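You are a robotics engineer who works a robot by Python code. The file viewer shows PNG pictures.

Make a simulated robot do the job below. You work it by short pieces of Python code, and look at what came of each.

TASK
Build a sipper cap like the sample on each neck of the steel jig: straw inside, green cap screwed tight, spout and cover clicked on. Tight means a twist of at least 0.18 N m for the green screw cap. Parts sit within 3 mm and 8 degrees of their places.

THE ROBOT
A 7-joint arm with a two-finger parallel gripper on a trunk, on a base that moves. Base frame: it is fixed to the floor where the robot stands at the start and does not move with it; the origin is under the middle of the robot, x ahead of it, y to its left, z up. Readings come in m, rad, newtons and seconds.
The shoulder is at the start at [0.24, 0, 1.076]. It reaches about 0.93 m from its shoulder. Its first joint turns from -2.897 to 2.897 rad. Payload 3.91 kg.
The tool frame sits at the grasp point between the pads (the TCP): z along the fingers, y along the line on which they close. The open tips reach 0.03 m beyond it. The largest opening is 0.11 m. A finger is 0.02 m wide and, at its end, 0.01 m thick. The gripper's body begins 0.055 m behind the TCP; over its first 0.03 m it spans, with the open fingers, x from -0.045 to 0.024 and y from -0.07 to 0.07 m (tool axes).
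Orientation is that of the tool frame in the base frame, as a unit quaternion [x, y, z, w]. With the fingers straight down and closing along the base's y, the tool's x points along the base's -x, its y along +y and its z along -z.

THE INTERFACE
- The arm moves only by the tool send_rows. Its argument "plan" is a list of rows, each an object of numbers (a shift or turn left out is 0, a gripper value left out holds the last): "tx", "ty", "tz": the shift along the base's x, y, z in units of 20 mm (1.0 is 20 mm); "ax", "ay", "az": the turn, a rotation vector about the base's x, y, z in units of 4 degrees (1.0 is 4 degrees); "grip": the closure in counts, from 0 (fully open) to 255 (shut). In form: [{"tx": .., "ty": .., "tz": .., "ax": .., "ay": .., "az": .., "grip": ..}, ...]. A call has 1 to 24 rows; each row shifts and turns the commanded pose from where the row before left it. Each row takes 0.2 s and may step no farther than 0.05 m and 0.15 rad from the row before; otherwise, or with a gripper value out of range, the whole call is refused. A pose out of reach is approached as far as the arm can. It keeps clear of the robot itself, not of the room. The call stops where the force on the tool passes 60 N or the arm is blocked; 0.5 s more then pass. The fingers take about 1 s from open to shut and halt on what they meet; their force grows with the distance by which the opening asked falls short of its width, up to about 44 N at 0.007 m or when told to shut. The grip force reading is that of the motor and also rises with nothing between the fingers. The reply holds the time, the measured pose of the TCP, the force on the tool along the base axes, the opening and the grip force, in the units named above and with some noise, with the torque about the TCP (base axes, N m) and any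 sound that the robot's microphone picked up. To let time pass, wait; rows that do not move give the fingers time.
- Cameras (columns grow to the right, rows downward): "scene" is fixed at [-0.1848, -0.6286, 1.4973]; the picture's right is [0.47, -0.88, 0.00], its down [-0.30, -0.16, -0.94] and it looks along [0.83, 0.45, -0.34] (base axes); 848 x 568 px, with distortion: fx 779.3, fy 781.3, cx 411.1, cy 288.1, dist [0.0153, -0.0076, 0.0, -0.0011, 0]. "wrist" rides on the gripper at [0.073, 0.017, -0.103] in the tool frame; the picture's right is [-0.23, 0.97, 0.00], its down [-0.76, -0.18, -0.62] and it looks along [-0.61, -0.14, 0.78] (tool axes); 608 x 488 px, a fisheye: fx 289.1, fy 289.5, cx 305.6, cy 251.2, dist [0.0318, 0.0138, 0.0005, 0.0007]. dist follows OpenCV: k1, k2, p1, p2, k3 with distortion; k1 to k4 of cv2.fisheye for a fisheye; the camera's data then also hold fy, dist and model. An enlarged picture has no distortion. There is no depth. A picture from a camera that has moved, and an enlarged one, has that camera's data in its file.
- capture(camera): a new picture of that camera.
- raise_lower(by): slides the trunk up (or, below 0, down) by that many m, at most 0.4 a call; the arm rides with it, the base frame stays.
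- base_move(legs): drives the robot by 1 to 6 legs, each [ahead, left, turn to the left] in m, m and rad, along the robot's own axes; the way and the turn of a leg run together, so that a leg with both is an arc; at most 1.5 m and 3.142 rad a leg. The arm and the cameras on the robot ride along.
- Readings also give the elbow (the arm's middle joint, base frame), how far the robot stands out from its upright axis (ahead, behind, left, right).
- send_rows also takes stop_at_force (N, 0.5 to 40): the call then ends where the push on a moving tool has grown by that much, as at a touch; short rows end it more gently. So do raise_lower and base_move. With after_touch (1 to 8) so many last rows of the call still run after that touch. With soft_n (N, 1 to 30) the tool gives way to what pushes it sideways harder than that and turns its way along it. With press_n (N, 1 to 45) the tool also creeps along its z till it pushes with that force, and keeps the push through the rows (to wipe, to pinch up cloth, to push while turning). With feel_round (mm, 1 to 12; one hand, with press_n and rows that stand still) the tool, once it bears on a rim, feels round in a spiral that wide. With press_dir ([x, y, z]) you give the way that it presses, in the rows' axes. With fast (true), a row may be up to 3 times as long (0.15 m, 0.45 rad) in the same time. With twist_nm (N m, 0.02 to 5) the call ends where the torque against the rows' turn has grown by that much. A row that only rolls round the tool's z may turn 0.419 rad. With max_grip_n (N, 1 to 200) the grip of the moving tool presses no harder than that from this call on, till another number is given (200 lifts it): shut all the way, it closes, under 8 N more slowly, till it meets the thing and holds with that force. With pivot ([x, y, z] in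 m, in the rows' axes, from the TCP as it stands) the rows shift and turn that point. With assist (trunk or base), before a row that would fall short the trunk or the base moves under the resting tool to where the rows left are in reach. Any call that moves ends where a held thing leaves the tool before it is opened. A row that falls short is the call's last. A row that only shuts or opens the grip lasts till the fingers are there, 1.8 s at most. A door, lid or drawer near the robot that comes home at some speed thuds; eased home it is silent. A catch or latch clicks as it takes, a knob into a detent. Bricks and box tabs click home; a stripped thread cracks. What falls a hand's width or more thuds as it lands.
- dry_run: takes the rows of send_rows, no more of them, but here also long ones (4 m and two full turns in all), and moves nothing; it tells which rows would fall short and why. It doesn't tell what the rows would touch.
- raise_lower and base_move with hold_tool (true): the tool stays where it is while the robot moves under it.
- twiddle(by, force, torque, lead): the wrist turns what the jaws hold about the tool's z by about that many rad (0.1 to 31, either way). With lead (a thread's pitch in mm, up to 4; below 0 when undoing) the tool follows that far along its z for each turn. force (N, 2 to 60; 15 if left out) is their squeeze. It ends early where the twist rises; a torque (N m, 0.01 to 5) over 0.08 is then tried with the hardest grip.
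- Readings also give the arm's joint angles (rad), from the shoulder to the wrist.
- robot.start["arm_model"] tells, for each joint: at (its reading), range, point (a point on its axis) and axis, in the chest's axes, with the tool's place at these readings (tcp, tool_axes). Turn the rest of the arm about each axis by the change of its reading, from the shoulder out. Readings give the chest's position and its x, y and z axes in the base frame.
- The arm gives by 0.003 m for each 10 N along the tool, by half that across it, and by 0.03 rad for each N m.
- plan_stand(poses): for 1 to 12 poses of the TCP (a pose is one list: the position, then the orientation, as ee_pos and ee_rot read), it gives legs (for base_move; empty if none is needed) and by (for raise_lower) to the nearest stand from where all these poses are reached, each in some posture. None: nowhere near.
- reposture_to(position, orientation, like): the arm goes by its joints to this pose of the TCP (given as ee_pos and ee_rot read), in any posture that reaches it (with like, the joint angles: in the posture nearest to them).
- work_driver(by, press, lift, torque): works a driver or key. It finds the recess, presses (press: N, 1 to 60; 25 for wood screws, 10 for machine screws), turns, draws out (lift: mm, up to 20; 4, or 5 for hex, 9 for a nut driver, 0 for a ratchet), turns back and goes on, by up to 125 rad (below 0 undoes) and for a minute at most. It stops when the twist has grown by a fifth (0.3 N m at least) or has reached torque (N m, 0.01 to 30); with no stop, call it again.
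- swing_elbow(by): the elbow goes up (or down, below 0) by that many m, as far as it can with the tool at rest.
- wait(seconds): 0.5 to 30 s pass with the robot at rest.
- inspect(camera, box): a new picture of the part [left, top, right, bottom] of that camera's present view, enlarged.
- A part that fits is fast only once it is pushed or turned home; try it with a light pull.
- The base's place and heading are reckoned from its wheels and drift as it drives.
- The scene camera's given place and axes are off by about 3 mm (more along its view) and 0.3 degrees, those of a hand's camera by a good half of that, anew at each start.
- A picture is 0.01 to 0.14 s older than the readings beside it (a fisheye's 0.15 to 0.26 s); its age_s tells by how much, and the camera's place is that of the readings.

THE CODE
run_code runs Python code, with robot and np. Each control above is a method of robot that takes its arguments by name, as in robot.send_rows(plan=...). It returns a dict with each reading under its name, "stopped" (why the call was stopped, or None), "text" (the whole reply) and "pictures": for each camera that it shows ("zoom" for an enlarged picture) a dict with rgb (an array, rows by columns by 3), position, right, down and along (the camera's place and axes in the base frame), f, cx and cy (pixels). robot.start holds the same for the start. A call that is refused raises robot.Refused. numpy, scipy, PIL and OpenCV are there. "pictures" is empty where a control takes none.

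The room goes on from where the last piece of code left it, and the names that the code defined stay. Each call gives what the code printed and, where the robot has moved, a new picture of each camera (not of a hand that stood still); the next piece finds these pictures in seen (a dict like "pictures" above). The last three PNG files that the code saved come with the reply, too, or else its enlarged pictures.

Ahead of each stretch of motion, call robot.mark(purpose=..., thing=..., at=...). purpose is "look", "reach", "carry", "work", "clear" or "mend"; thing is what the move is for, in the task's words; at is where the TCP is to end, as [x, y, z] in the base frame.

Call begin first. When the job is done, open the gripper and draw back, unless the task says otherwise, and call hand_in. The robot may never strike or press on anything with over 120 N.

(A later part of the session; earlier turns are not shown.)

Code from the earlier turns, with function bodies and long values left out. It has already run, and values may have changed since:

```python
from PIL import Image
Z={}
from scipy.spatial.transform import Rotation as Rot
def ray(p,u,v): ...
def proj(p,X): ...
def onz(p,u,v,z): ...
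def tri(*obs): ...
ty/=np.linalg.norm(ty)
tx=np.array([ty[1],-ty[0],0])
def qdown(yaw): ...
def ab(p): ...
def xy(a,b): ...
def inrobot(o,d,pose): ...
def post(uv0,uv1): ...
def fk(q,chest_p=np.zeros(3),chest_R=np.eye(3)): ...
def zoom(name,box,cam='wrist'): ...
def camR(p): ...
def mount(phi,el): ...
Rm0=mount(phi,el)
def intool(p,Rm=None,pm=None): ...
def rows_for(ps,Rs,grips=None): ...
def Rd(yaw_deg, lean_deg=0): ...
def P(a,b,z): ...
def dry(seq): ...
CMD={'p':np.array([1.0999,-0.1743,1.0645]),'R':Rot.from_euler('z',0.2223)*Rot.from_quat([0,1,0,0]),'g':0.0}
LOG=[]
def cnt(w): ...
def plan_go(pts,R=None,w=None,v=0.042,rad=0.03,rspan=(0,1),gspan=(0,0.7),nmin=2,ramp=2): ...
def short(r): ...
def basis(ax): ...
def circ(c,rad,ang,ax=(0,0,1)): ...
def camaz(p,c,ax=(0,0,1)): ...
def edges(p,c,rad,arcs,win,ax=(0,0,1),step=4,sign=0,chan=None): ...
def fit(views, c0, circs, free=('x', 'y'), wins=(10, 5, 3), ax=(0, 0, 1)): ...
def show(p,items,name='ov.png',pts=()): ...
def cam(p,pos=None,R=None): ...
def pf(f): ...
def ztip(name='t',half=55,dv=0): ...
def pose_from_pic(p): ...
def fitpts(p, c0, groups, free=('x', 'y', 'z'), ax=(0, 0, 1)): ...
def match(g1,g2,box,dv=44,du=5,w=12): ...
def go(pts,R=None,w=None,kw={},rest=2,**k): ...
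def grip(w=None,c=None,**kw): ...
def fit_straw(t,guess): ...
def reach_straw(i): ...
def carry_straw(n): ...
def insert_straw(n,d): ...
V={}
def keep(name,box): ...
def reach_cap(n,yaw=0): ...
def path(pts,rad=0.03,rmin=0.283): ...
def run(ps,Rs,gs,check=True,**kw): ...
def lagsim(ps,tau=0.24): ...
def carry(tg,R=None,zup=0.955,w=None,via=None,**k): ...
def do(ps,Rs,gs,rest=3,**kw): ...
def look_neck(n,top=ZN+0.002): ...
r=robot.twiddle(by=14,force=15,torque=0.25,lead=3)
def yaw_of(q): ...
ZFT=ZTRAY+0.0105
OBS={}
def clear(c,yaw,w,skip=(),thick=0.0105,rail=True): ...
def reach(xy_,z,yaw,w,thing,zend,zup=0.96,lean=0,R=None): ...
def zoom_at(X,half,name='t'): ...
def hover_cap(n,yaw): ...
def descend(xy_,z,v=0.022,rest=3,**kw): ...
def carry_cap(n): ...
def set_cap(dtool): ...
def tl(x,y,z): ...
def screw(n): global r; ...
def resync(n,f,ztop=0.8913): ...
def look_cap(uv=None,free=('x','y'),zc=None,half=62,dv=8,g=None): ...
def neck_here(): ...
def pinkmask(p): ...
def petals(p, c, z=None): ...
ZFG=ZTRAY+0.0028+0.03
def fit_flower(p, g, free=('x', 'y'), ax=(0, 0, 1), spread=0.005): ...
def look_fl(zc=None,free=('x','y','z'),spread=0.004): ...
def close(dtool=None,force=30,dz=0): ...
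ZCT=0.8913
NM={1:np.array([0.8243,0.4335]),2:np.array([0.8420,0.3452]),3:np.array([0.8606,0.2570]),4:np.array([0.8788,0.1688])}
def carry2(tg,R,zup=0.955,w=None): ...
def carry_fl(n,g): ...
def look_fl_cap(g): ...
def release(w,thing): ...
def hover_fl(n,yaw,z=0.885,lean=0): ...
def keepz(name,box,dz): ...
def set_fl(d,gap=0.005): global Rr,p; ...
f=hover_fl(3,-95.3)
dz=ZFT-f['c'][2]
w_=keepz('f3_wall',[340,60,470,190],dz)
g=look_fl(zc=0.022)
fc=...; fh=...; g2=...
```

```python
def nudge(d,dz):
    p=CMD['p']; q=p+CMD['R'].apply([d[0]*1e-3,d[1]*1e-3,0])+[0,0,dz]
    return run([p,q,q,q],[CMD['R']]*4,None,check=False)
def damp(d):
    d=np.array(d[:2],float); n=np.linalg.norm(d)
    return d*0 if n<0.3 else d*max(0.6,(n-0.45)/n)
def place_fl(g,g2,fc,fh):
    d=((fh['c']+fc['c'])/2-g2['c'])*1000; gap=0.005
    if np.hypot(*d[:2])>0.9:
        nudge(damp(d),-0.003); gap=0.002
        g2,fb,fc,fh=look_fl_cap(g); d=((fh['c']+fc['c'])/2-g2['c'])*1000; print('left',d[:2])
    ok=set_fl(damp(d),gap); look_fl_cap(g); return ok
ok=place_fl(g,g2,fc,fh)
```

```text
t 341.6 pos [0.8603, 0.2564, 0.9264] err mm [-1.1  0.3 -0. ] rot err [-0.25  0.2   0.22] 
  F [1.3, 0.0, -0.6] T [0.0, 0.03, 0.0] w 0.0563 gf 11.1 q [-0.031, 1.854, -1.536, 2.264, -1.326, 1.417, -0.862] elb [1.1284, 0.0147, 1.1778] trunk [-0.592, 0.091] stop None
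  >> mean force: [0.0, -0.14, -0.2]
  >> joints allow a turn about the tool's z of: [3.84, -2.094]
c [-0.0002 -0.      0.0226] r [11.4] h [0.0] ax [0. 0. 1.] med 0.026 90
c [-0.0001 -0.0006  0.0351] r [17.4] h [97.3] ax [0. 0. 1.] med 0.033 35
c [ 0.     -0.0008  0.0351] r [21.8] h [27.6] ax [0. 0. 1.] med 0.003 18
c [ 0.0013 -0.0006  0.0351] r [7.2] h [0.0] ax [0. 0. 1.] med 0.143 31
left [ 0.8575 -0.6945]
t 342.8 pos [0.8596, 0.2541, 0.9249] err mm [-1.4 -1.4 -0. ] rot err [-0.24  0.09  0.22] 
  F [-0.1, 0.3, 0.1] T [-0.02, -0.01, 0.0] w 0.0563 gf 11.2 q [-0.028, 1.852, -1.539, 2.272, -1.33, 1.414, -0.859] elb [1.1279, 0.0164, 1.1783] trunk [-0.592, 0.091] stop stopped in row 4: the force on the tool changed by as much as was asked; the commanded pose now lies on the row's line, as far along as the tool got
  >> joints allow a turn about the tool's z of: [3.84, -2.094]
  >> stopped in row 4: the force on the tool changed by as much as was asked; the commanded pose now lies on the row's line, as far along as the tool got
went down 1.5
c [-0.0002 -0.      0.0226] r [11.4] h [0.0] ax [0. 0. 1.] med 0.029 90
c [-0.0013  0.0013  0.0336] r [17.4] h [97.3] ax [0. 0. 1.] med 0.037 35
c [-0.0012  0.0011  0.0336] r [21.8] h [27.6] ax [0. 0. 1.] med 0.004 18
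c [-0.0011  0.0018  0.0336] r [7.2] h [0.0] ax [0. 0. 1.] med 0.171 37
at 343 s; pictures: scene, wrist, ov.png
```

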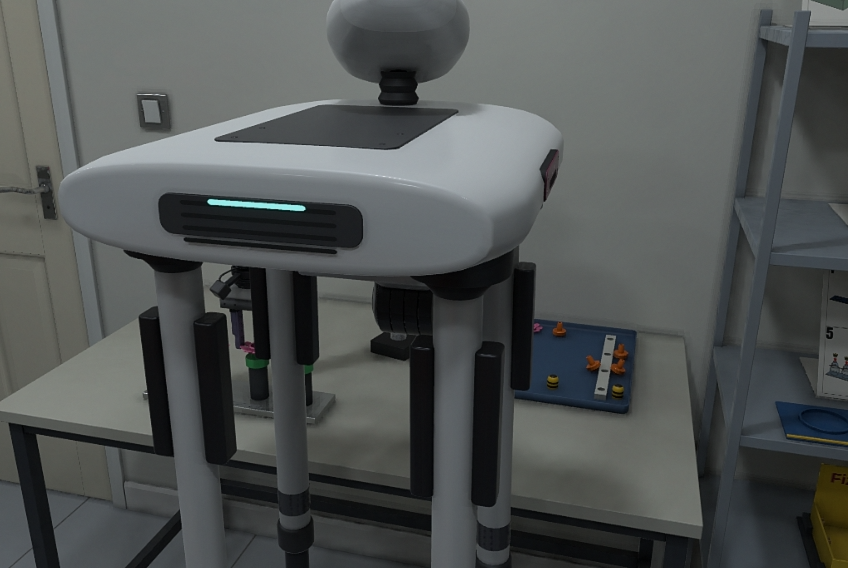

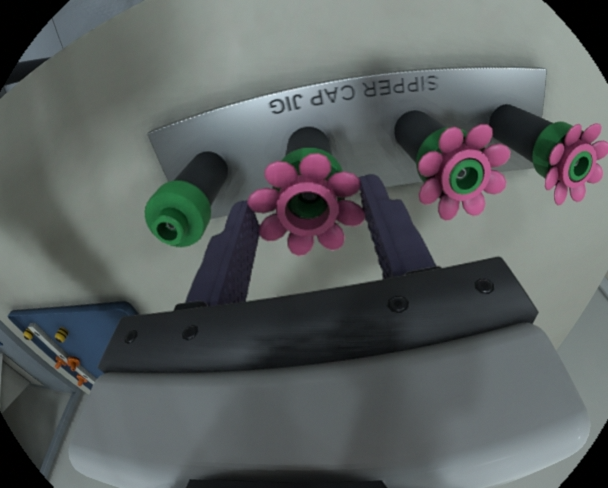

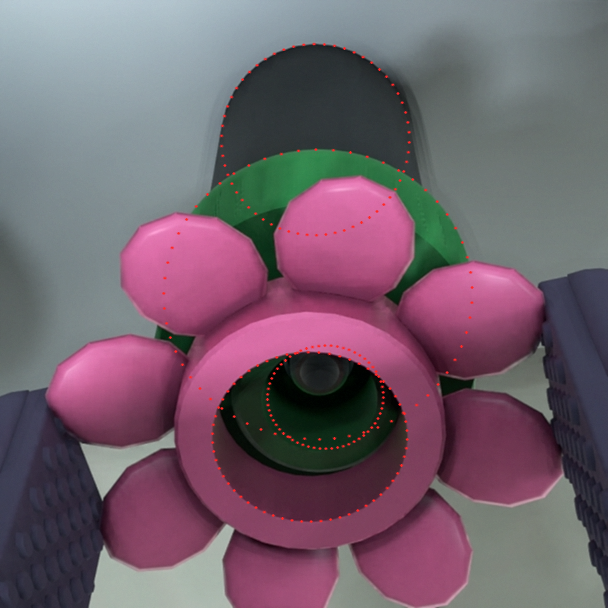

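```python
robot.mark(purpose='work',thing='flower',at=[0.8612,0.2568,0.914])
def feel(width,press,n=2,**kw):
    global r
    r=robot.send_rows(plan=[dict(tx=0)]*n,press_n=press,feel_round=width,**kw); LOG.append(r)
    short(r); return r
p_before=CMD['p'].copy()
feel(3,8,max_grip_n=18)
print(r['text'].split('chest axes')[1])
CMD['p']=np.r_[CMD['p'][:2],r['ee_pos'][2]]
g2,fb,fc,fh=look_fl_cap(g)
```

```text
t 354.7 pos [0.8614, 0.2549, 0.9134] err mm [  0.4  -0.6 -11.5] rot err [-0.39  0.42 -0.23] 
  F [-0.2, -0.2, 0.6] T [0.02, 0.0, 0.02] w 0.056 gf 17.2 q [-0.031, 1.838, -1.567, 2.269, -1.351, 1.4, -0.853] elb [1.1283, 0.0195, 1.1709] trunk [-0.592, 0.091] stop stopped in row 2: it sank and bears again, or is held from two sides; the commanded pose is now the measured one
  >> mean force: [0.16, -0.09, 7.18]
  >> joints allow a turn about the tool's z of: [3.84, -2.094]
  >> the tool went since the first touch: [0.0012, 0.0011, -0.011]
  >> stopped in row 2: it sank and bears again, or is held from two sides; the commanded pose is now the measured one
: [[0.975, 0.2224, 0.0], [-0.2224, 0.975, 0.0001], [0.0, -0.0001, 1.0]]
stopped in row 2: it sank and bears again, or is held from two sides; the commanded pose is now the measured one
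c [-0.0003 -0.      0.0226] r [11.4] h [0.0] ax [0. 0. 1.] med 0.057 90
c [-0.0008  0.001   0.0221] r [17.4] h [97.3] ax [0. 0. 1.] med 0.028 35
c [-0.0001  0.0006  0.0221] r [21.8] h [27.6] ax [0. 0. 1.] med 0.005 13
c [0.0002 0.0005 0.0221] r [7.2] h [0.0] ax [0. 0. 1.] med 0.03 43
at 355 s; pictures: scene, wrist, ov.png
```

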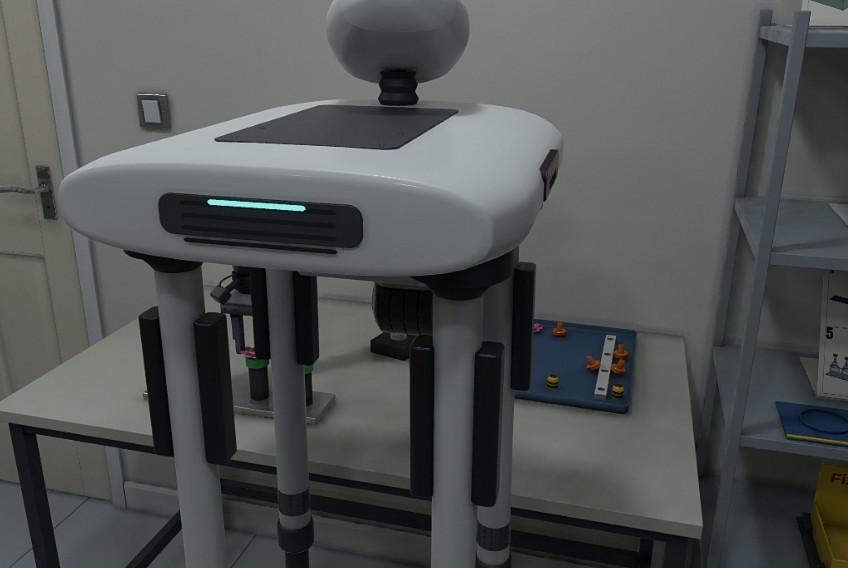

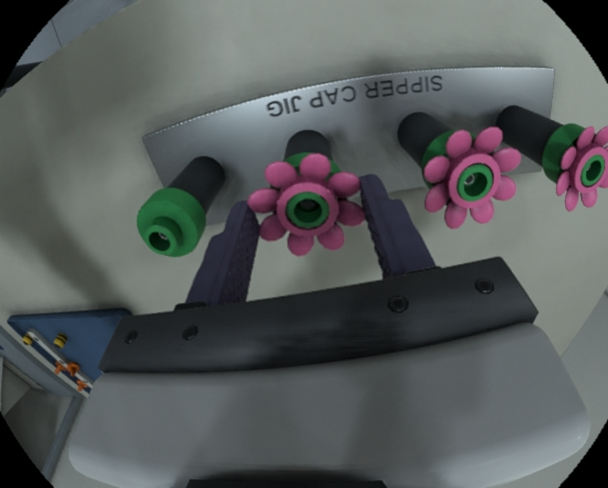

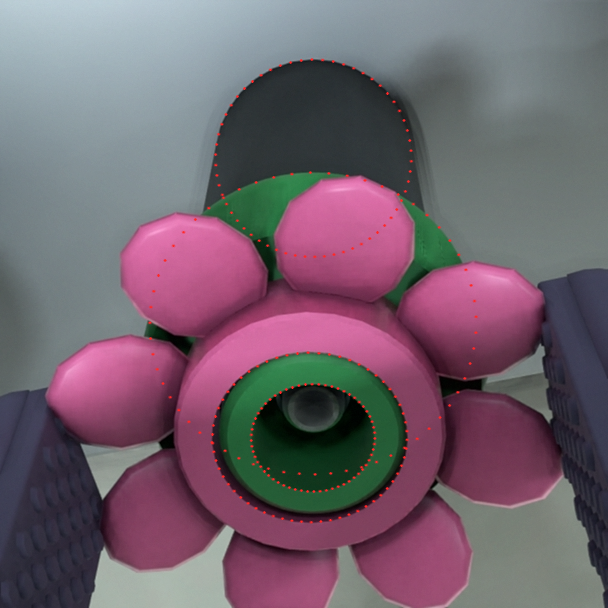

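```python
def resync2(n,ctool,ztop=ZCT):
    Q=Rot.from_quat(r['ee_rot']); Qp=Rot.from_matrix(camR(Z['t'])@Rm0.T)
    e=np.mean([(x*CMD['R'].inv()).as_rotvec() for x in (Q,Qp)],0); print('tilt',np.degrees(e))
    CMD['R']=Rot.from_rotvec(e)*CMD['R']; CMD['p']=np.r_[NM[n],ztop]-CMD['R'].apply(ctool); print(CMD['p'])
resync2(3,np.r_[fh['c'][:2],0.0222])
release(0.067,'flower'); OBS.pop('fl3')
f=hover_fl(4,-13.6,z=0.897)
```

```text
tilt [-0.436   0.4697 -0.2796]
[0.8611 0.2568 0.9135]
t 355.2 pos [0.8614, 0.2549, 0.9135] err mm [ 0.3 -1.9  0. ] rot err [ 0.04 -0.05  0.05] 
  F [0.5, -0.1, -0.1] T [0.0, 0.0, 0.01] w 0.0672 gf 0.1 q [-0.031, 1.838, -1.567, 2.271, -1.351, 1.4, -0.853] elb [1.1311, 0.0179, 1.1728] trunk [-0.592, 0.091] stop None
  >> mean force: [-0.02, -0.21, 0.03]
  >> joints allow a turn about the tool's z of: [3.84, -2.094]
z when 3/10/30 mm aside [0.931, 0.941, 0.951] rows 20
t 359.9 pos [1.4325, -0.08, 0.896] err mm [ 0.7 -0.2 -1. ] rot err [ 0.    0.23 -0.18] 
  F [-0.2, 0.8, 0.3] T [0.03, -0.02, -0.01] w 0.0672 gf 0.0 q [0.798, 1.616, -1.567, 1.218, -1.529, 1.592, -2.478] elb [1.124, -0.2691, 1.0934] trunk [-0.592, 0.091] stop None
  >> mean force: [-0.32, -0.34, 0.14]
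  >> joints allow a turn about the tool's z of: [5.411, -0.524]
c [ 1.4319 -0.0819  0.7969] r [11.4] h [0.0] ax [0. 0. 1.] med 0.002 90
[ 0.1335 -2.125 ] 9.058381785329487
at 360 s; pictures: scene, wrist, ov2.png
```

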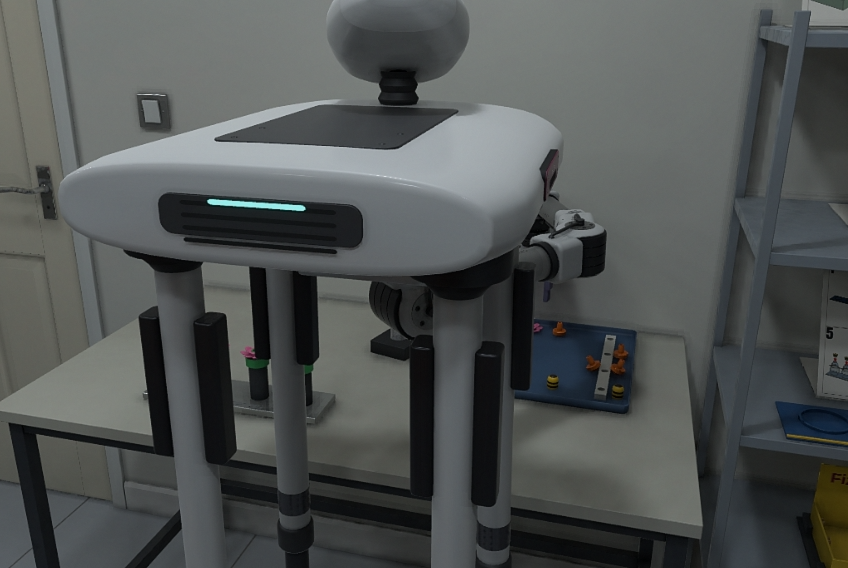

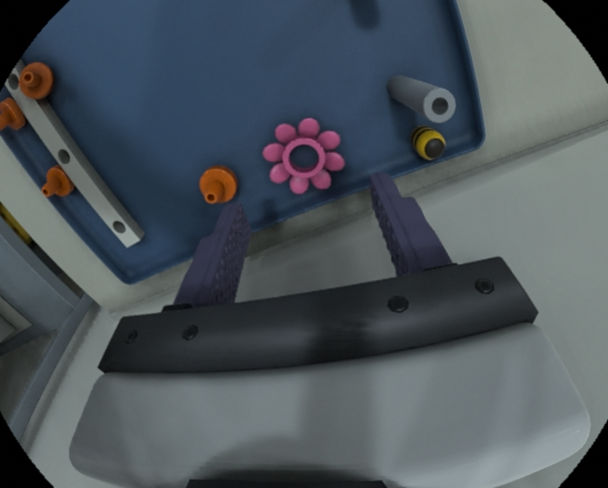

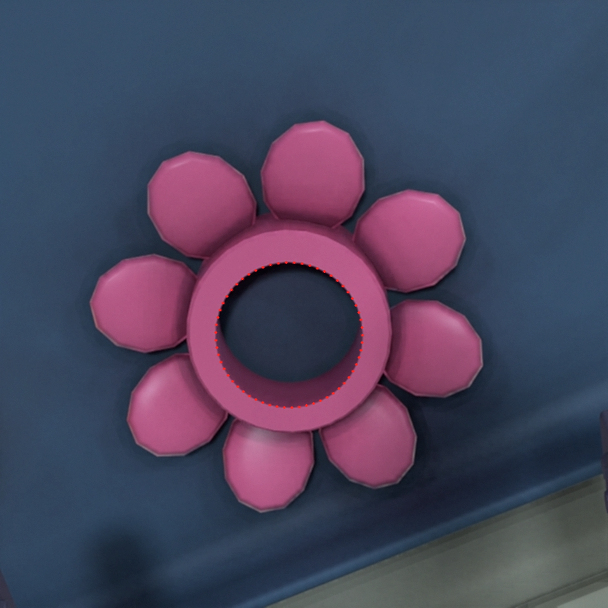

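```python
dz=ZFT-f['c'][2]
keepz('f4_bee4',[380,70,490,180],dz); keepz('f4_sp1',[185,152,251,218],dz); keepz('f4_sp',[0,50,90,210],dz)
Image.fromarray(np.clip(V['f4_bee4']['rgb']*1.3,0,255).astype(np.uint8)).save('bee4.png')
descend(f['c'][:2]+[0,0.0005],ZFG+0.001)
g=look_fl(zc=0.022)
if np.hypot(*g['c'][:2])<0.003 and 0.0195<g['c'][2]<0.0245:
    close(g['c']*0.6 if np.hypot(*g['c'][:2])>0.0012 else None,force=16)
    g=look_fl(zc=0.022)
    if 0.053<r['gripper_width']<0.06: g2,fb,fc,fh=carry_fl(4,g)
```

```text
t 361.8 pos [1.4326, -0.0844, 0.8179] err mm [ 0.7 -3.  -0.7] rot err [-0.11  0.23 -0.18] 
  F [0.0, 0.0, 0.0] T [0.01, -0.02, -0.03] w 0.0672 gf 0.1 q [0.794, 1.515, -1.641, 1.201, -1.595, 1.489, -2.491] elb [1.1254, -0.2675, 1.0549] trunk [-0.592, 0.091] stop None
  >> mean force: [0.19, 0.0, -0.03]
  >> joints allow a turn about the tool's z of: [5.411, -0.349]
c [0.0018 0.0015 0.022 ] r [11.4] h [0.0] ax [0. 0. 1.] med 0.003 90
t 363.8 pos [1.4308, -0.0827, 0.8182] err mm [-0.1 -2.2 -0.4] rot err [ 0.    0.23 -0.18] 
  F [0.6, -0.4, -0.5] T [-0.03, 0.01, 0.01] w 0.056 gf 13.2 q [0.796, 1.517, -1.642, 1.206, -1.595, 1.489, -2.487] elb [1.1254, -0.2675, 1.0549] trunk [-0.592, 0.091] stop None
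  >> mean force: [-0.1, 0.09, -0.1]
  >> joints allow a turn about the tool's z of: [5.411, -0.524]
c [0.0008 0.     0.0219] r [11.4] h [0.0] ax [0. 0. 1.] med 0.007 90
t 368.5 pos [0.8784, 0.1663, 0.9282] err mm [-1.2 -2.7 -0.5] rot err [-0.01  0.11  0.11] 
  F [-0.6, 0.1, 0.0] T [-0.03, -0.01, -0.03] w 0.056 gf 13.1 q [0.234, 1.859, -1.461, 2.524, -1.311, 1.398, -0.86] elb [1.1459, -0.0704, 1.1838] trunk [-0.592, 0.091] stop None
  >> mean force: [0.15, 0.0, -0.07]
  >> joints allow a turn about the tool's z of: [3.84, -2.094]
c [0.0007 0.     0.0219] r [11.4] h [0.0] ax [0. 0. 1.] med 0.026 90
c [-0.      0.001   0.0374] r [17.4] h [97.3] ax [0. 0. 1.] med 0.04 35
c [-0.0001  0.001   0.0374] r [21.8] h [27.6] ax [0. 0. 1.] med 0.008 18
c [-0.0002  0.001   0.0374] r [7.2] h [0.0] ax [0. 0. 1.] med 0.053 25
at 369 s; pictures: scene, wrist, bee4.png, ov.png
```

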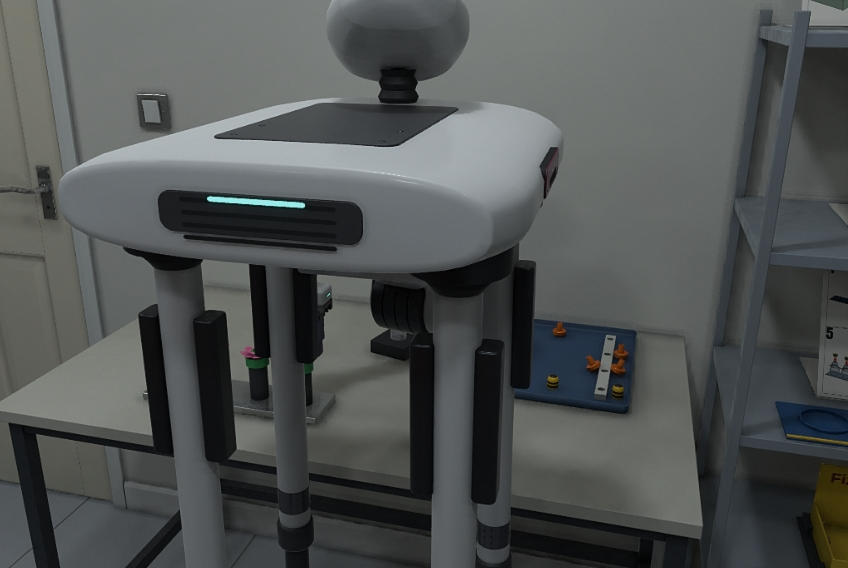

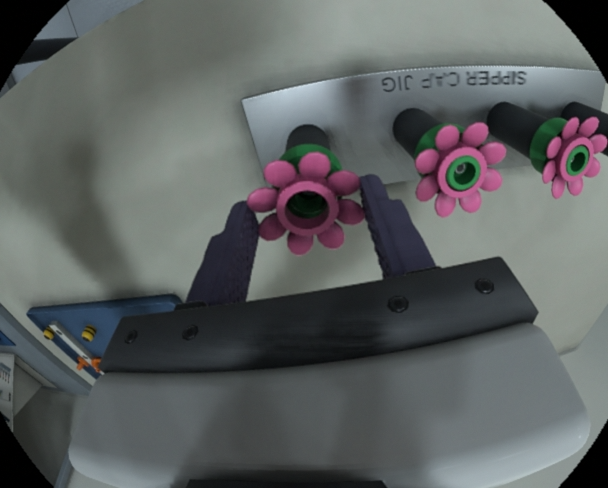

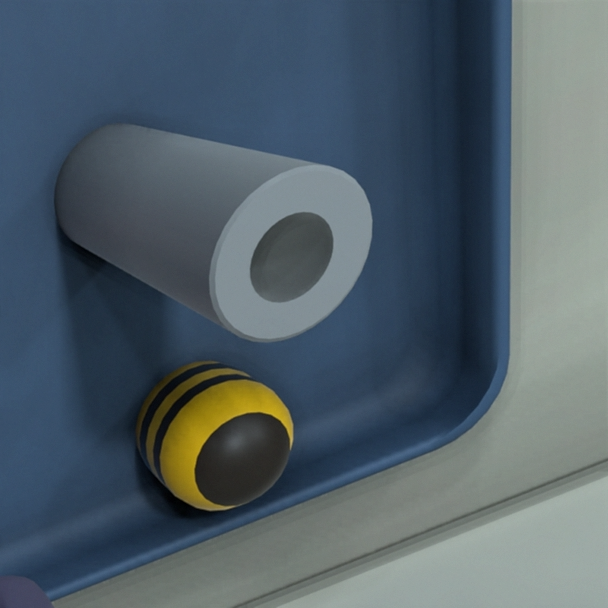

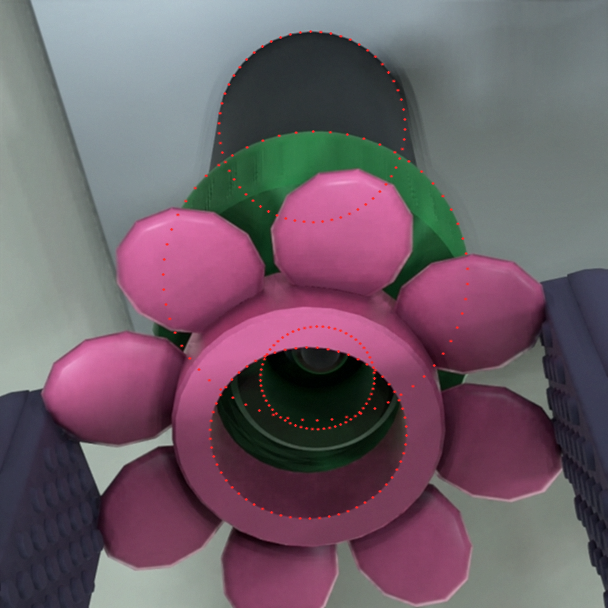

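```python
ok=set_fl([-0.6,1.0])
g2,fb,fc,fh=look_fl_cap(g)
if not ok:
    robot.mark(purpose='work',thing='flower',at=[0.8792,0.1688,0.913])
    feel(2,8); CMD['p']=np.r_[CMD['p'][:2],r['ee_pos'][2]]
    g2,fb,fc,fh=look_fl_cap(g)
```

```text
t 370.1 pos [0.8808, 0.1686, 0.9235] err mm [ 0.9 -1.5 -0. ] rot err [-0.01  0.11  0.11] 
  F [-0.7, -0.9, 1.1] T [0.01, 0.01, 0.01] w 0.056 gf 13.1 q [0.23, 1.855, -1.475, 2.519, -1.325, 1.393, -0.864] elb [1.1466, -0.0699, 1.1817] trunk [-0.594, 0.088] stop stopped in row 5: the force on the tool changed by as much as was asked; the commanded pose now lies on the row's line, as far along as the tool got
  >> joints allow a turn about the tool's z of: [3.84, -2.094]
  >> stopped in row 5: the force on the tool changed by as much as was asked; the commanded pose now lies on the row's line, as far along as the tool got
went down 5.2
c [0.0007 0.     0.0219] r [11.4] h [0.0] ax [0. 0. 1.] med 0.027 90
c [ 0.0023 -0.0009  0.0322] r [17.4] h [97.3] ax [0. 0. 1.] med 0.033 35
c [ 0.0024 -0.0008  0.0322] r [21.8] h [27.6] ax [0. 0. 1.] med 0.005 18
c [ 0.0031 -0.0001  0.0322] r [7.2] h [0.0] ax [0. 0. 1.] med 0.089 32
t 377.6 pos [0.8794, 0.1687, 0.9128] err mm [ -0.5  -1.4 -10.7] rot err [-0.42 -0.39  0.11] 
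  F [0.0, -0.3, -0.4] T [-0.01, -0.01, 0.01] w 0.056 gf 12.9 q [0.209, 1.854, -1.517, 2.524, -1.361, 1.381, -0.841] elb [1.1492, -0.0622, 1.1809] trunk [-0.594, 0.088] stop stopped in row 2: it sank and bears again, or is held from two sides; the commanded pose is now the measured one
  >> mean force: [0.14, -0.28, 6.83]
  >> joints allow a turn about the tool's z of: [3.84, -2.094]
  >> the tool went since the first touch: [-0.0017, -0.0001, -0.0114]
  >> stopped in row 2: it sank and bears again, or is held from two sides; the commanded pose is now the measured one
c [ 0.0004 -0.0001  0.0219] r [11.4] h [0.0] ax [0. 0. 1.] med 0.031 90
c [ 0.0012 -0.0003  0.0215] r [17.4] h [97.3] ax [0. 0. 1.] med 0.043 35
c [ 0.0007 -0.0008  0.0215] r [21.8] h [27.6] ax [0. 0. 1.] med 0.031 15
c [ 0.0006 -0.0007  0.0215] r [7.2] h [0.0] ax [0. 0. 1.] med 0.0 43
at 378 s; pictures: scene, wrist, ov.png
```

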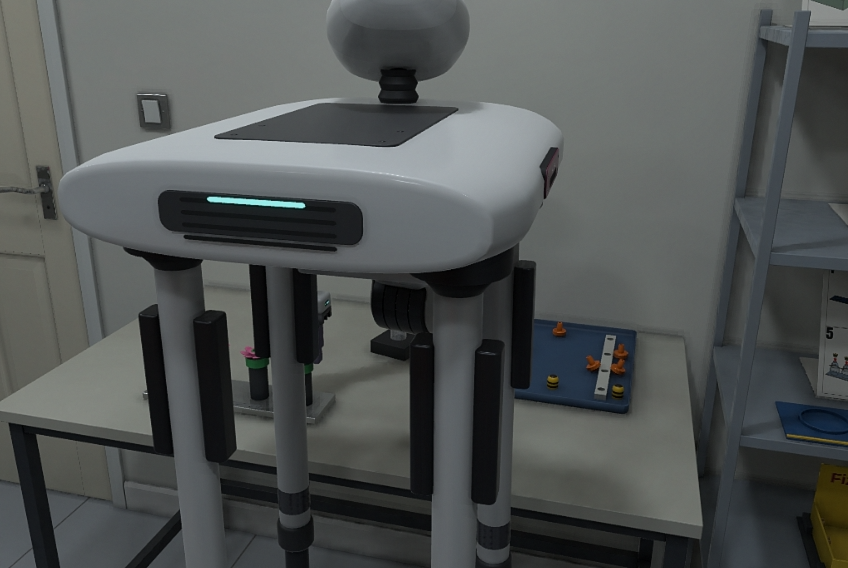

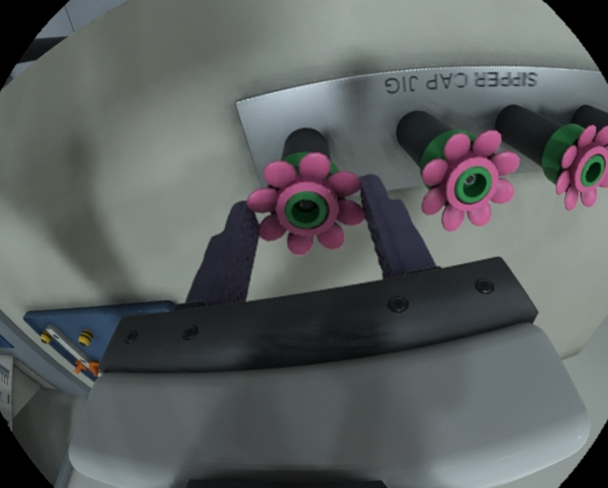

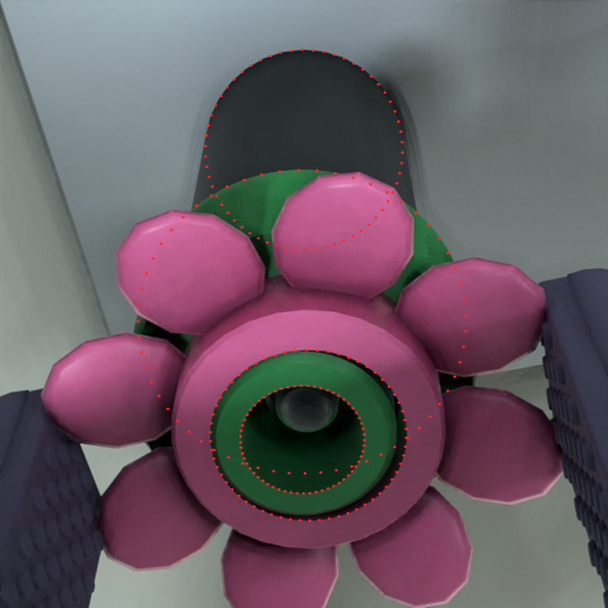

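```python
resync2(4,np.r_[fh['c'][:2],0.0218])
def sheet(names,fn,gain=1.3,ims=None):
    ims=[np.clip(V[n]['rgb']*gain,0,255).astype(np.uint8) for n in names] if ims is None else ims
    while len(ims)%2: ims.append(0*ims[0])
    Image.fromarray(np.concatenate([np.concatenate(ims[i:i+2],1) for i in range(0,len(ims),2)],0)).save(fn)
sheet(['f3_sp1','f4_sp1','f2_sp3','f2_sp4'],'s1.png'); sheet(['c4_sp','c3_sp','f3_sp34','f2_sp2'],'s2.png')
s=zoom('sp_side',[580,338,640,383],'scene'); Image.fromarray(np.clip(s['rgb']*1.5,0,255).astype(np.uint8)).save('s3.png')
zoom('sp1_side',[540,313,585,343],'scene');
```

```text
tilt [-0.3512 -0.4485  0.0917]
[0.8791 0.1698 0.9131]
at 378 s; pictures: s1.png, s2.png, s3.png
```

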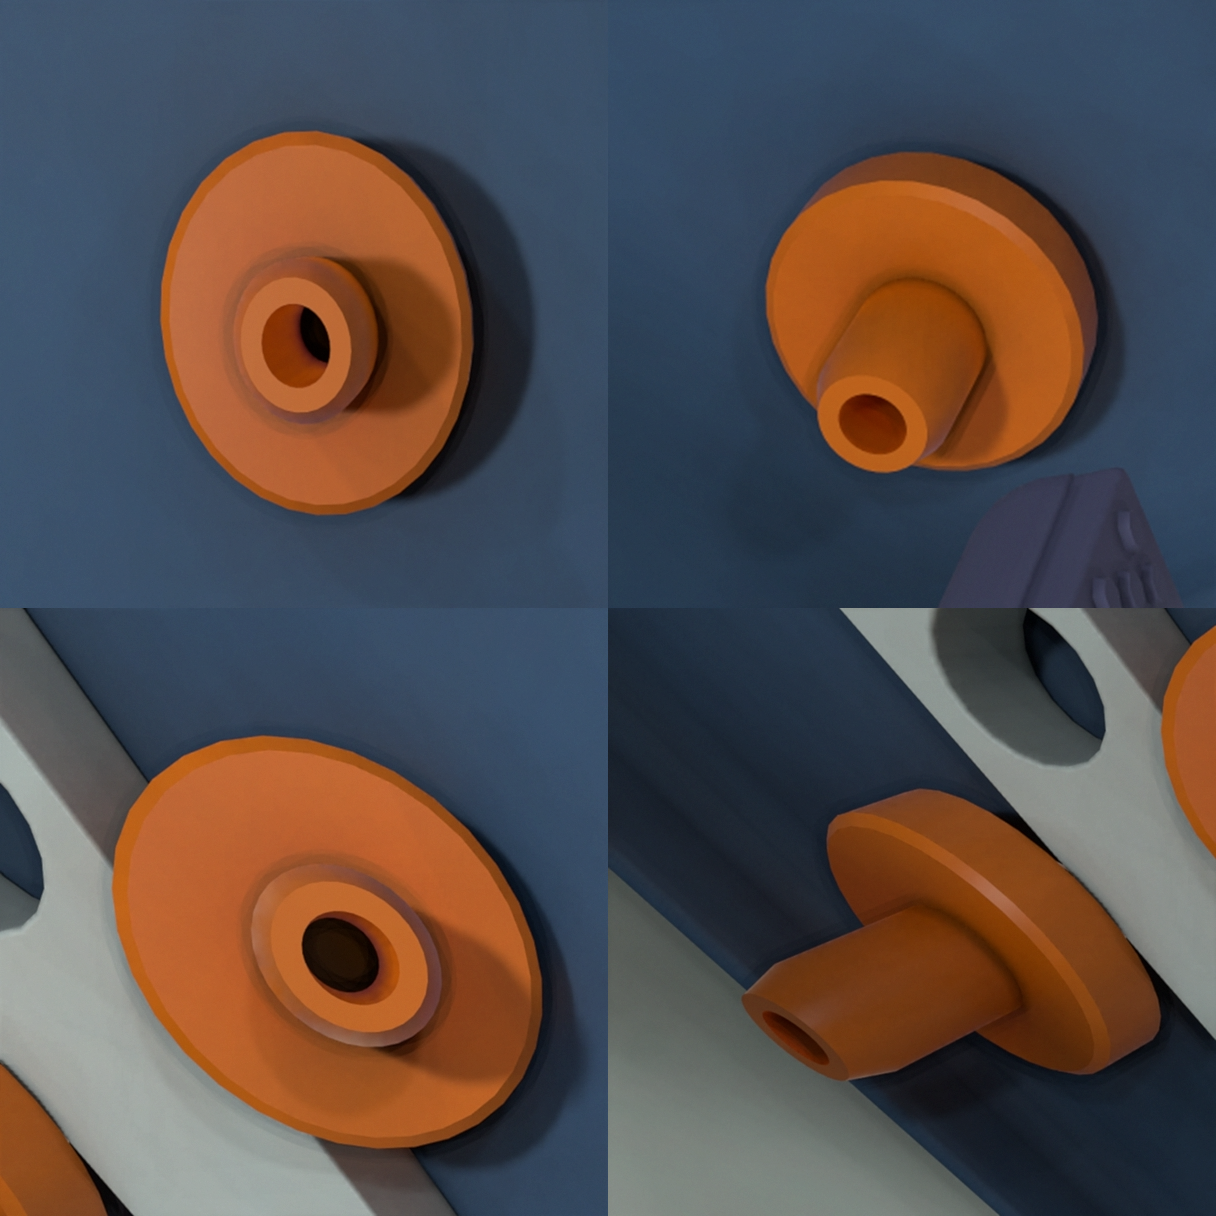

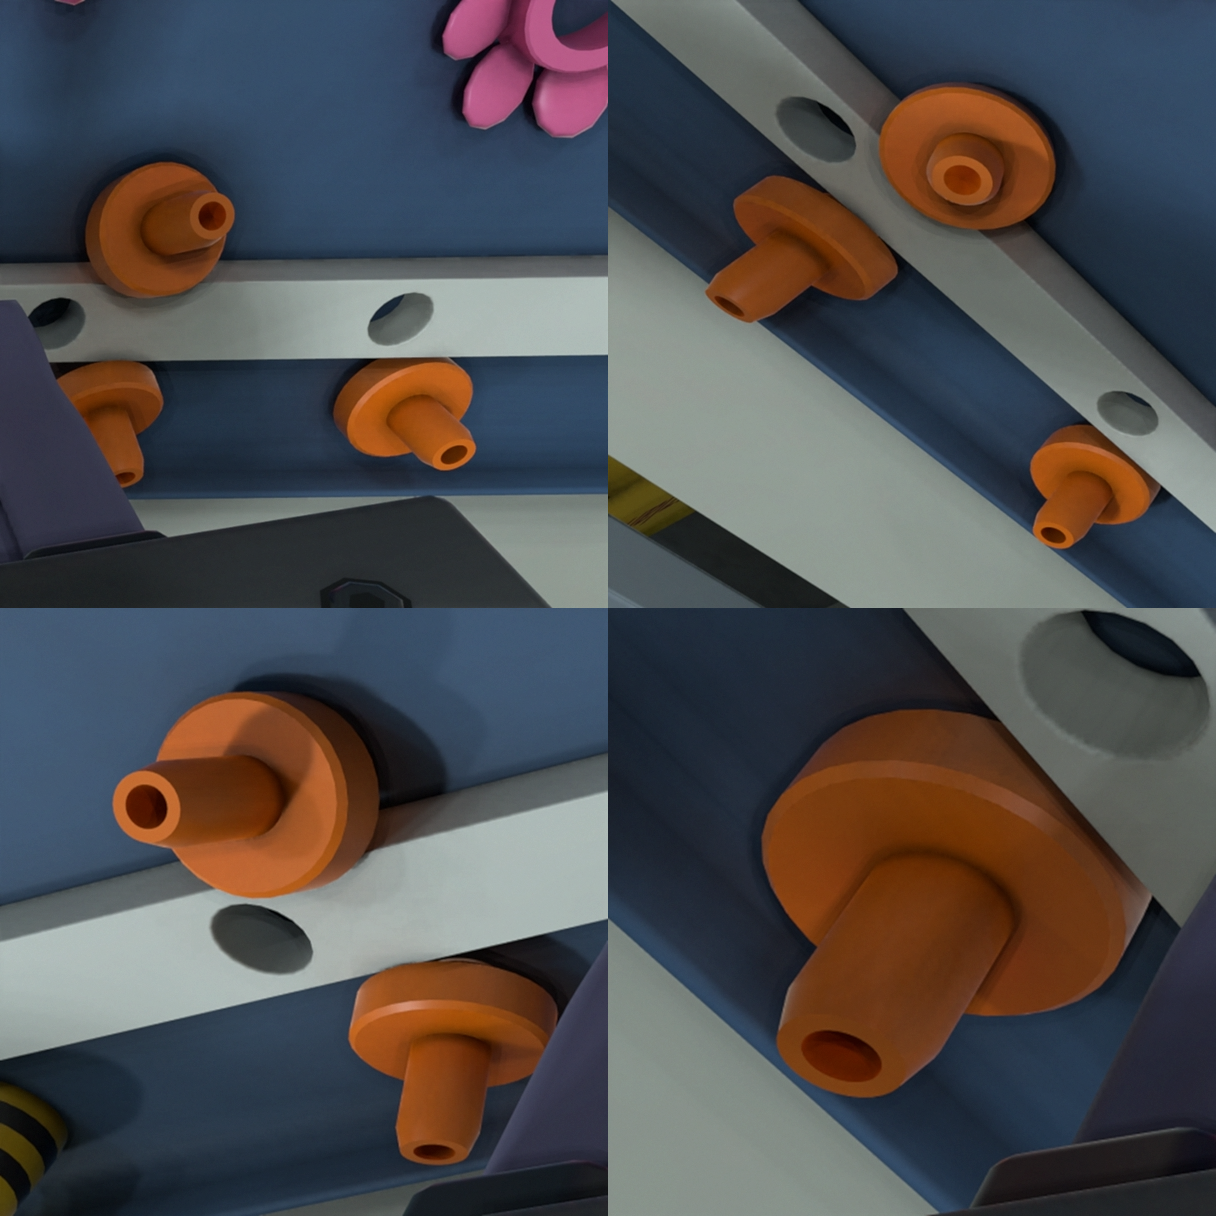

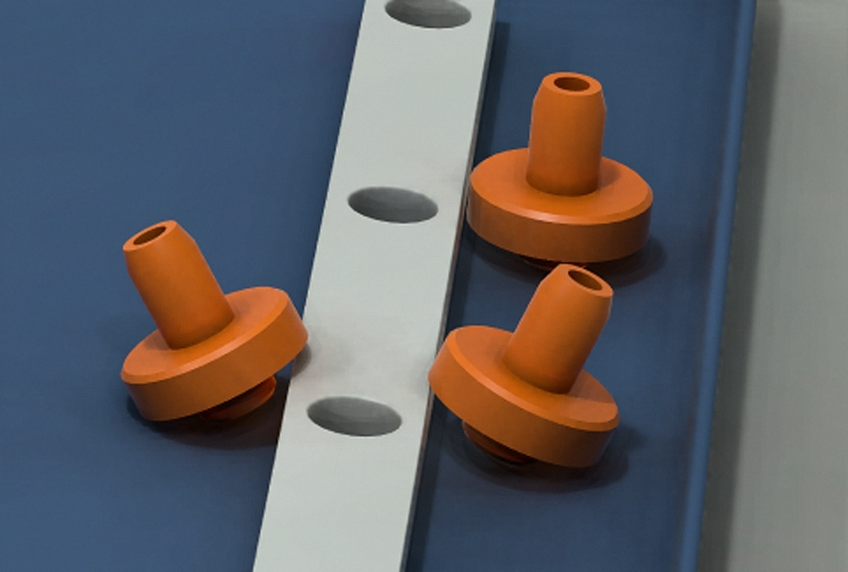

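```python
a,b=V['f3_sp1'],V['f4_sp1']
top,e_=tri((a,296,345),(b,872-608,424)); print('top',top,e_)
fa=fit(a,top,[[0.0028,0,[(0,360)]],[0.0045,0,[(0,360)]]],free=('x','y','r0','r1'),wins=(6,3)); pf(fa)
fb_=fit(b,top,[[0.0028,0,[(0,360)]],[0.0045,0,[(0,360)]],[0.0137,-0.018,[(-120,120)]],[0.0145,-0.0255,[(-60,60)]]],free=('x','y','r0','r1','r2','h2','r3','h3'),wins=(14,8,4,3)); pf(fb_)
fa=fit(a,top,[[0.0028,0,[(0,360)]],[0.0045,0,[(0,360)]],[0.0137,fb_['cs'][2][1],[(0,360)]],[0.0145,fb_['cs'][2][1]-0.0008,[(60,300)]]],free=('x','y','r0','r1','r2','r3'),wins=(6,4,3)); pf(fa)
s=Z['sp_side']
fs=fit(s,onz(s,572,83,top[2]),[[0.0028,0,[(0,360)]],[0.0137,-0.018,[(-130,130)]],[0.0145,-0.0255,[(-75,75)]]],free=('x','y','r0','r1','h1','r2','h2'),wins=(10,6,3)); pf(fs)
sheet(None,'s1.png',ims=[show(a,[fa],None),show(b,[fb_],None)]); show(s,[fs],'s2.png')
Image.fromarray(np.clip(Z['sp1_side']['rgb']*1.6,0,255).astype(np.uint8)).save('s3.png')
```

```text
top [ 1.436  -0.1535  0.8147] [0.46, 0.46]
c [ 1.4362 -0.1532  0.8147] r [2.99, 4.82] h [0.0, 0.0] ax [0. 0. 1.] med 0.008 180
c [ 1.4357 -0.1538  0.8147] r [3.0, 4.84, 14.51, 15.12] h [0.0, 0.0, -17.2, -26.16] ax [0. 0. 1.] med 0.01 254
c [ 1.4363 -0.1532  0.8147] r [2.99, 4.82, 13.98, 14.92] h [0.0, 0.0, -17.2, -18.0] ax [0. 0. 1.] med 0.044 330
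c [ 1.379  -0.299   0.8147] r [3.92, 15.02, 14.98] h [0.0, -19.54, -26.59] ax [0. 0. 1.] med 0.063 171
at 378 s; pictures: s1.png, s2.png, s3.png
```

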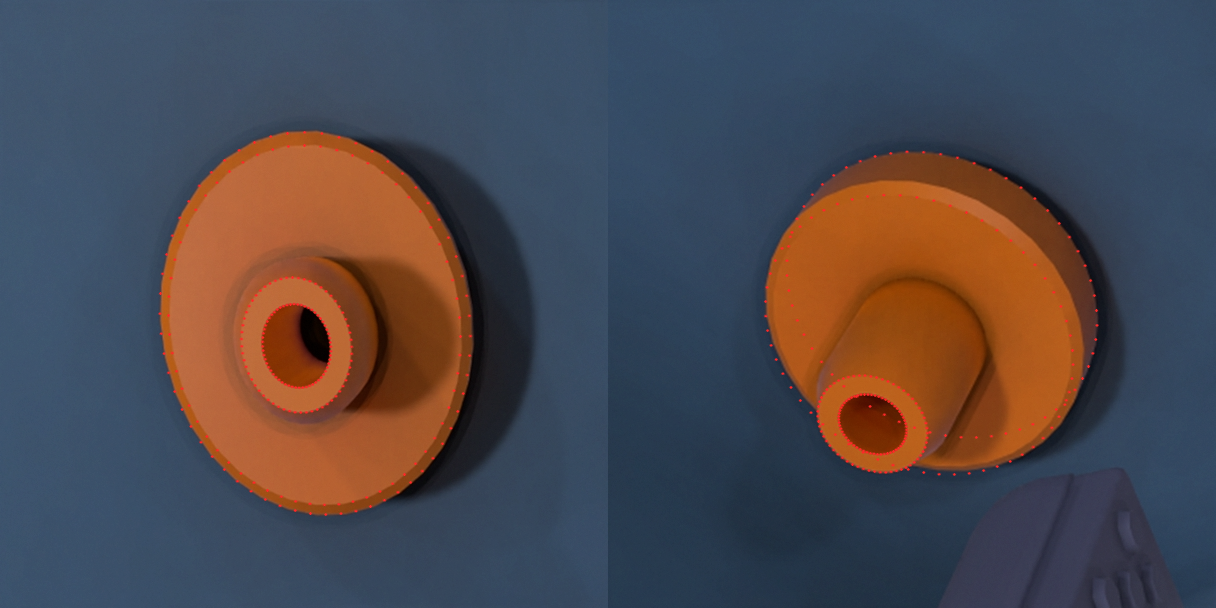

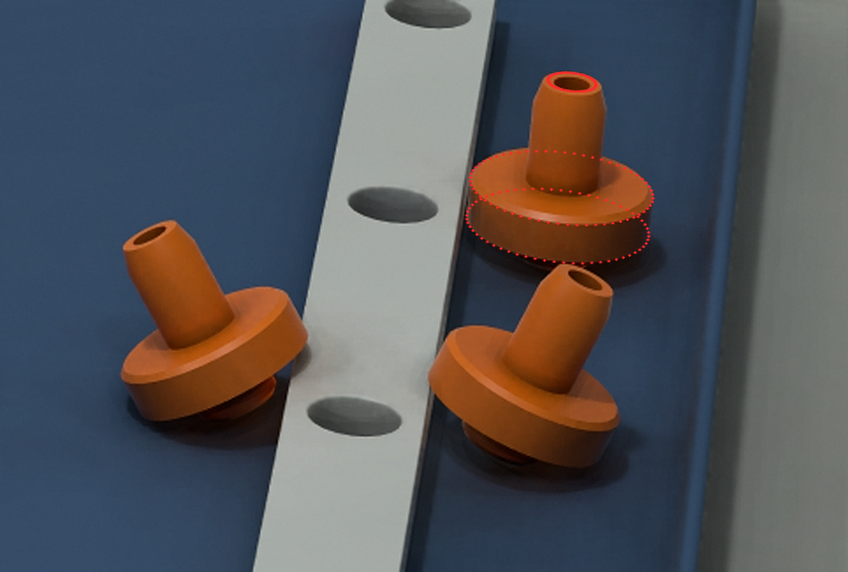

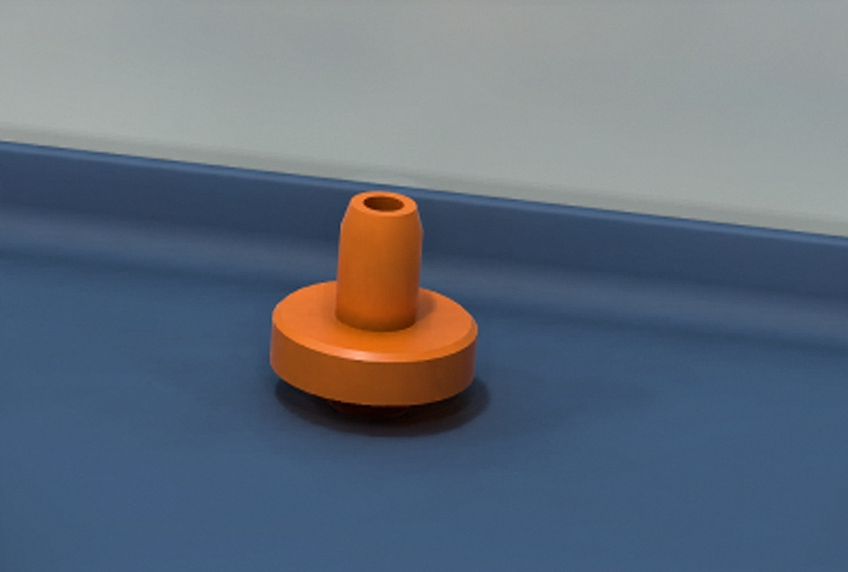

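```python
SPM=[[0.003,0,[(0,360)]],[0.00483,0,[(0,360)]],[0.015,-0.0191,[(80,125),(235,280)]],[0.015,-0.0263,[(-60,60)]]]
ZST=0.8150
SPF={}
SPF[1]=dict(c=np.array([1.436,-0.1535,ZST]),ax=np.array([0,0,1.]))
b=V['f2_sp2']; tp,e_=tri((b,841-608,1055-608),(V['c4_sp'],454,453),(V['c3_sp'],1054-608,535)); print('sp2',tp,e_)
SPF[2]=dict(c=np.r_[tp[:2],ZST],ax=np.array([0,0,1.]))
tp3,e_=tri((V['f2_sp3'],349,956-608),(V['c4_sp'],212,215),(V['c3_sp'],964-608,179),(V['f3_sp34'],146,805-608)); print('sp3',tp3,e_)
tp4,e_=tri((V['f2_sp4'],795-608,1037-608),(V['c4_sp'],125,476),(V['c3_sp'],730-608,305),(V['f3_sp34'],434,1151-608)); print('sp4',tp4,e_)
ims=[]
for n,tp,ax0,views in [(3,tp3,np.array([0,0,1])*0.9+ty*0.42,['f2_sp3','f3_sp34']),(4,tp4,np.array([0,0,1])*0.9-ty*0.42,['f2_sp4','f3_sp34'])]:
    for nm in views:
        p=V[nm]; ax0=ax0/np.linalg.norm(ax0)
        f0=fit(p,tp,SPM[:2],free=('x','y'),wins=(14,8,4),ax=ax0)
        M=SPM if nm!='f2_sp3' else SPM[:2]+[[0.015,-0.0191,[(0,360)]]]
        f1=fit(p,f0['c'],M,free=('x','y','tx','ty'),wins=(25,14,8,4),ax=ax0); print(n,nm,end=' '); pf(f1)
        A=f1['ax']; print('   tilt',np.degrees(np.arccos(A[2])),'dir',np.degrees(np.arctan2(A@ty,A@tx)),ab(f1['c'])); ims.append(show(p,[f1],None)); SPF.setdefault(n,f1)
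sheet(None,'s1.png',ims=ims)
```

```text
sp2 [ 1.3783 -0.3067  0.8161] [0.95, 0.53, 0.43]
sp3 [ 1.2902 -0.2607  0.8124] [0.9, 0.63, 0.48, 0.06]
sp4 [ 1.3013 -0.3282  0.8151] [0.98, 0.68, 0.84, 0.29]
3 f2_sp3 c [ 1.2909 -0.2615  0.8124] r [3.0, 4.83, 15.0] h [0.0, 0.0, -19.1] ax [-0.0444  0.5232  0.851 ] med 0.048 233
   tilt 31.675897582580248 dir 82.10084222520001 [0.4917 0.1834 0.8124]
3 f3_sp34 c [ 1.29   -0.261   0.8124] r [3.0, 4.83, 15.0, 15.0] h [0.0, 0.0, -19.1, -26.3] ax [-0.0377  0.5344  0.8444] med 0.029 229
   tilt 32.39214725285917 dir 81.28271094501237 [0.4909 0.1841 0.8124]
4 f2_sp4 c [ 1.302  -0.3296  0.8151] r [3.0, 4.83, 15.0, 15.0] h [0.0, 0.0, -19.1, -26.3] ax [ 0.1021 -0.321   0.9416] med 0.024 223
   tilt 19.684905973946577 dir -85.10269661453181 [0.4874 0.1145 0.8151]
4 f3_sp34 c [ 1.3014 -0.3286  0.8151] r [3.0, 4.83, 15.0, 15.0] h [0.0, 0.0, -19.1, -26.3] ax [ 0.0995 -0.3217  0.9416] med 0.073 186
   tilt 19.68056633066251 dir -85.56878118109701 [0.4871 0.1156 0.8151]
at 378 s; pictures: s1.png
```

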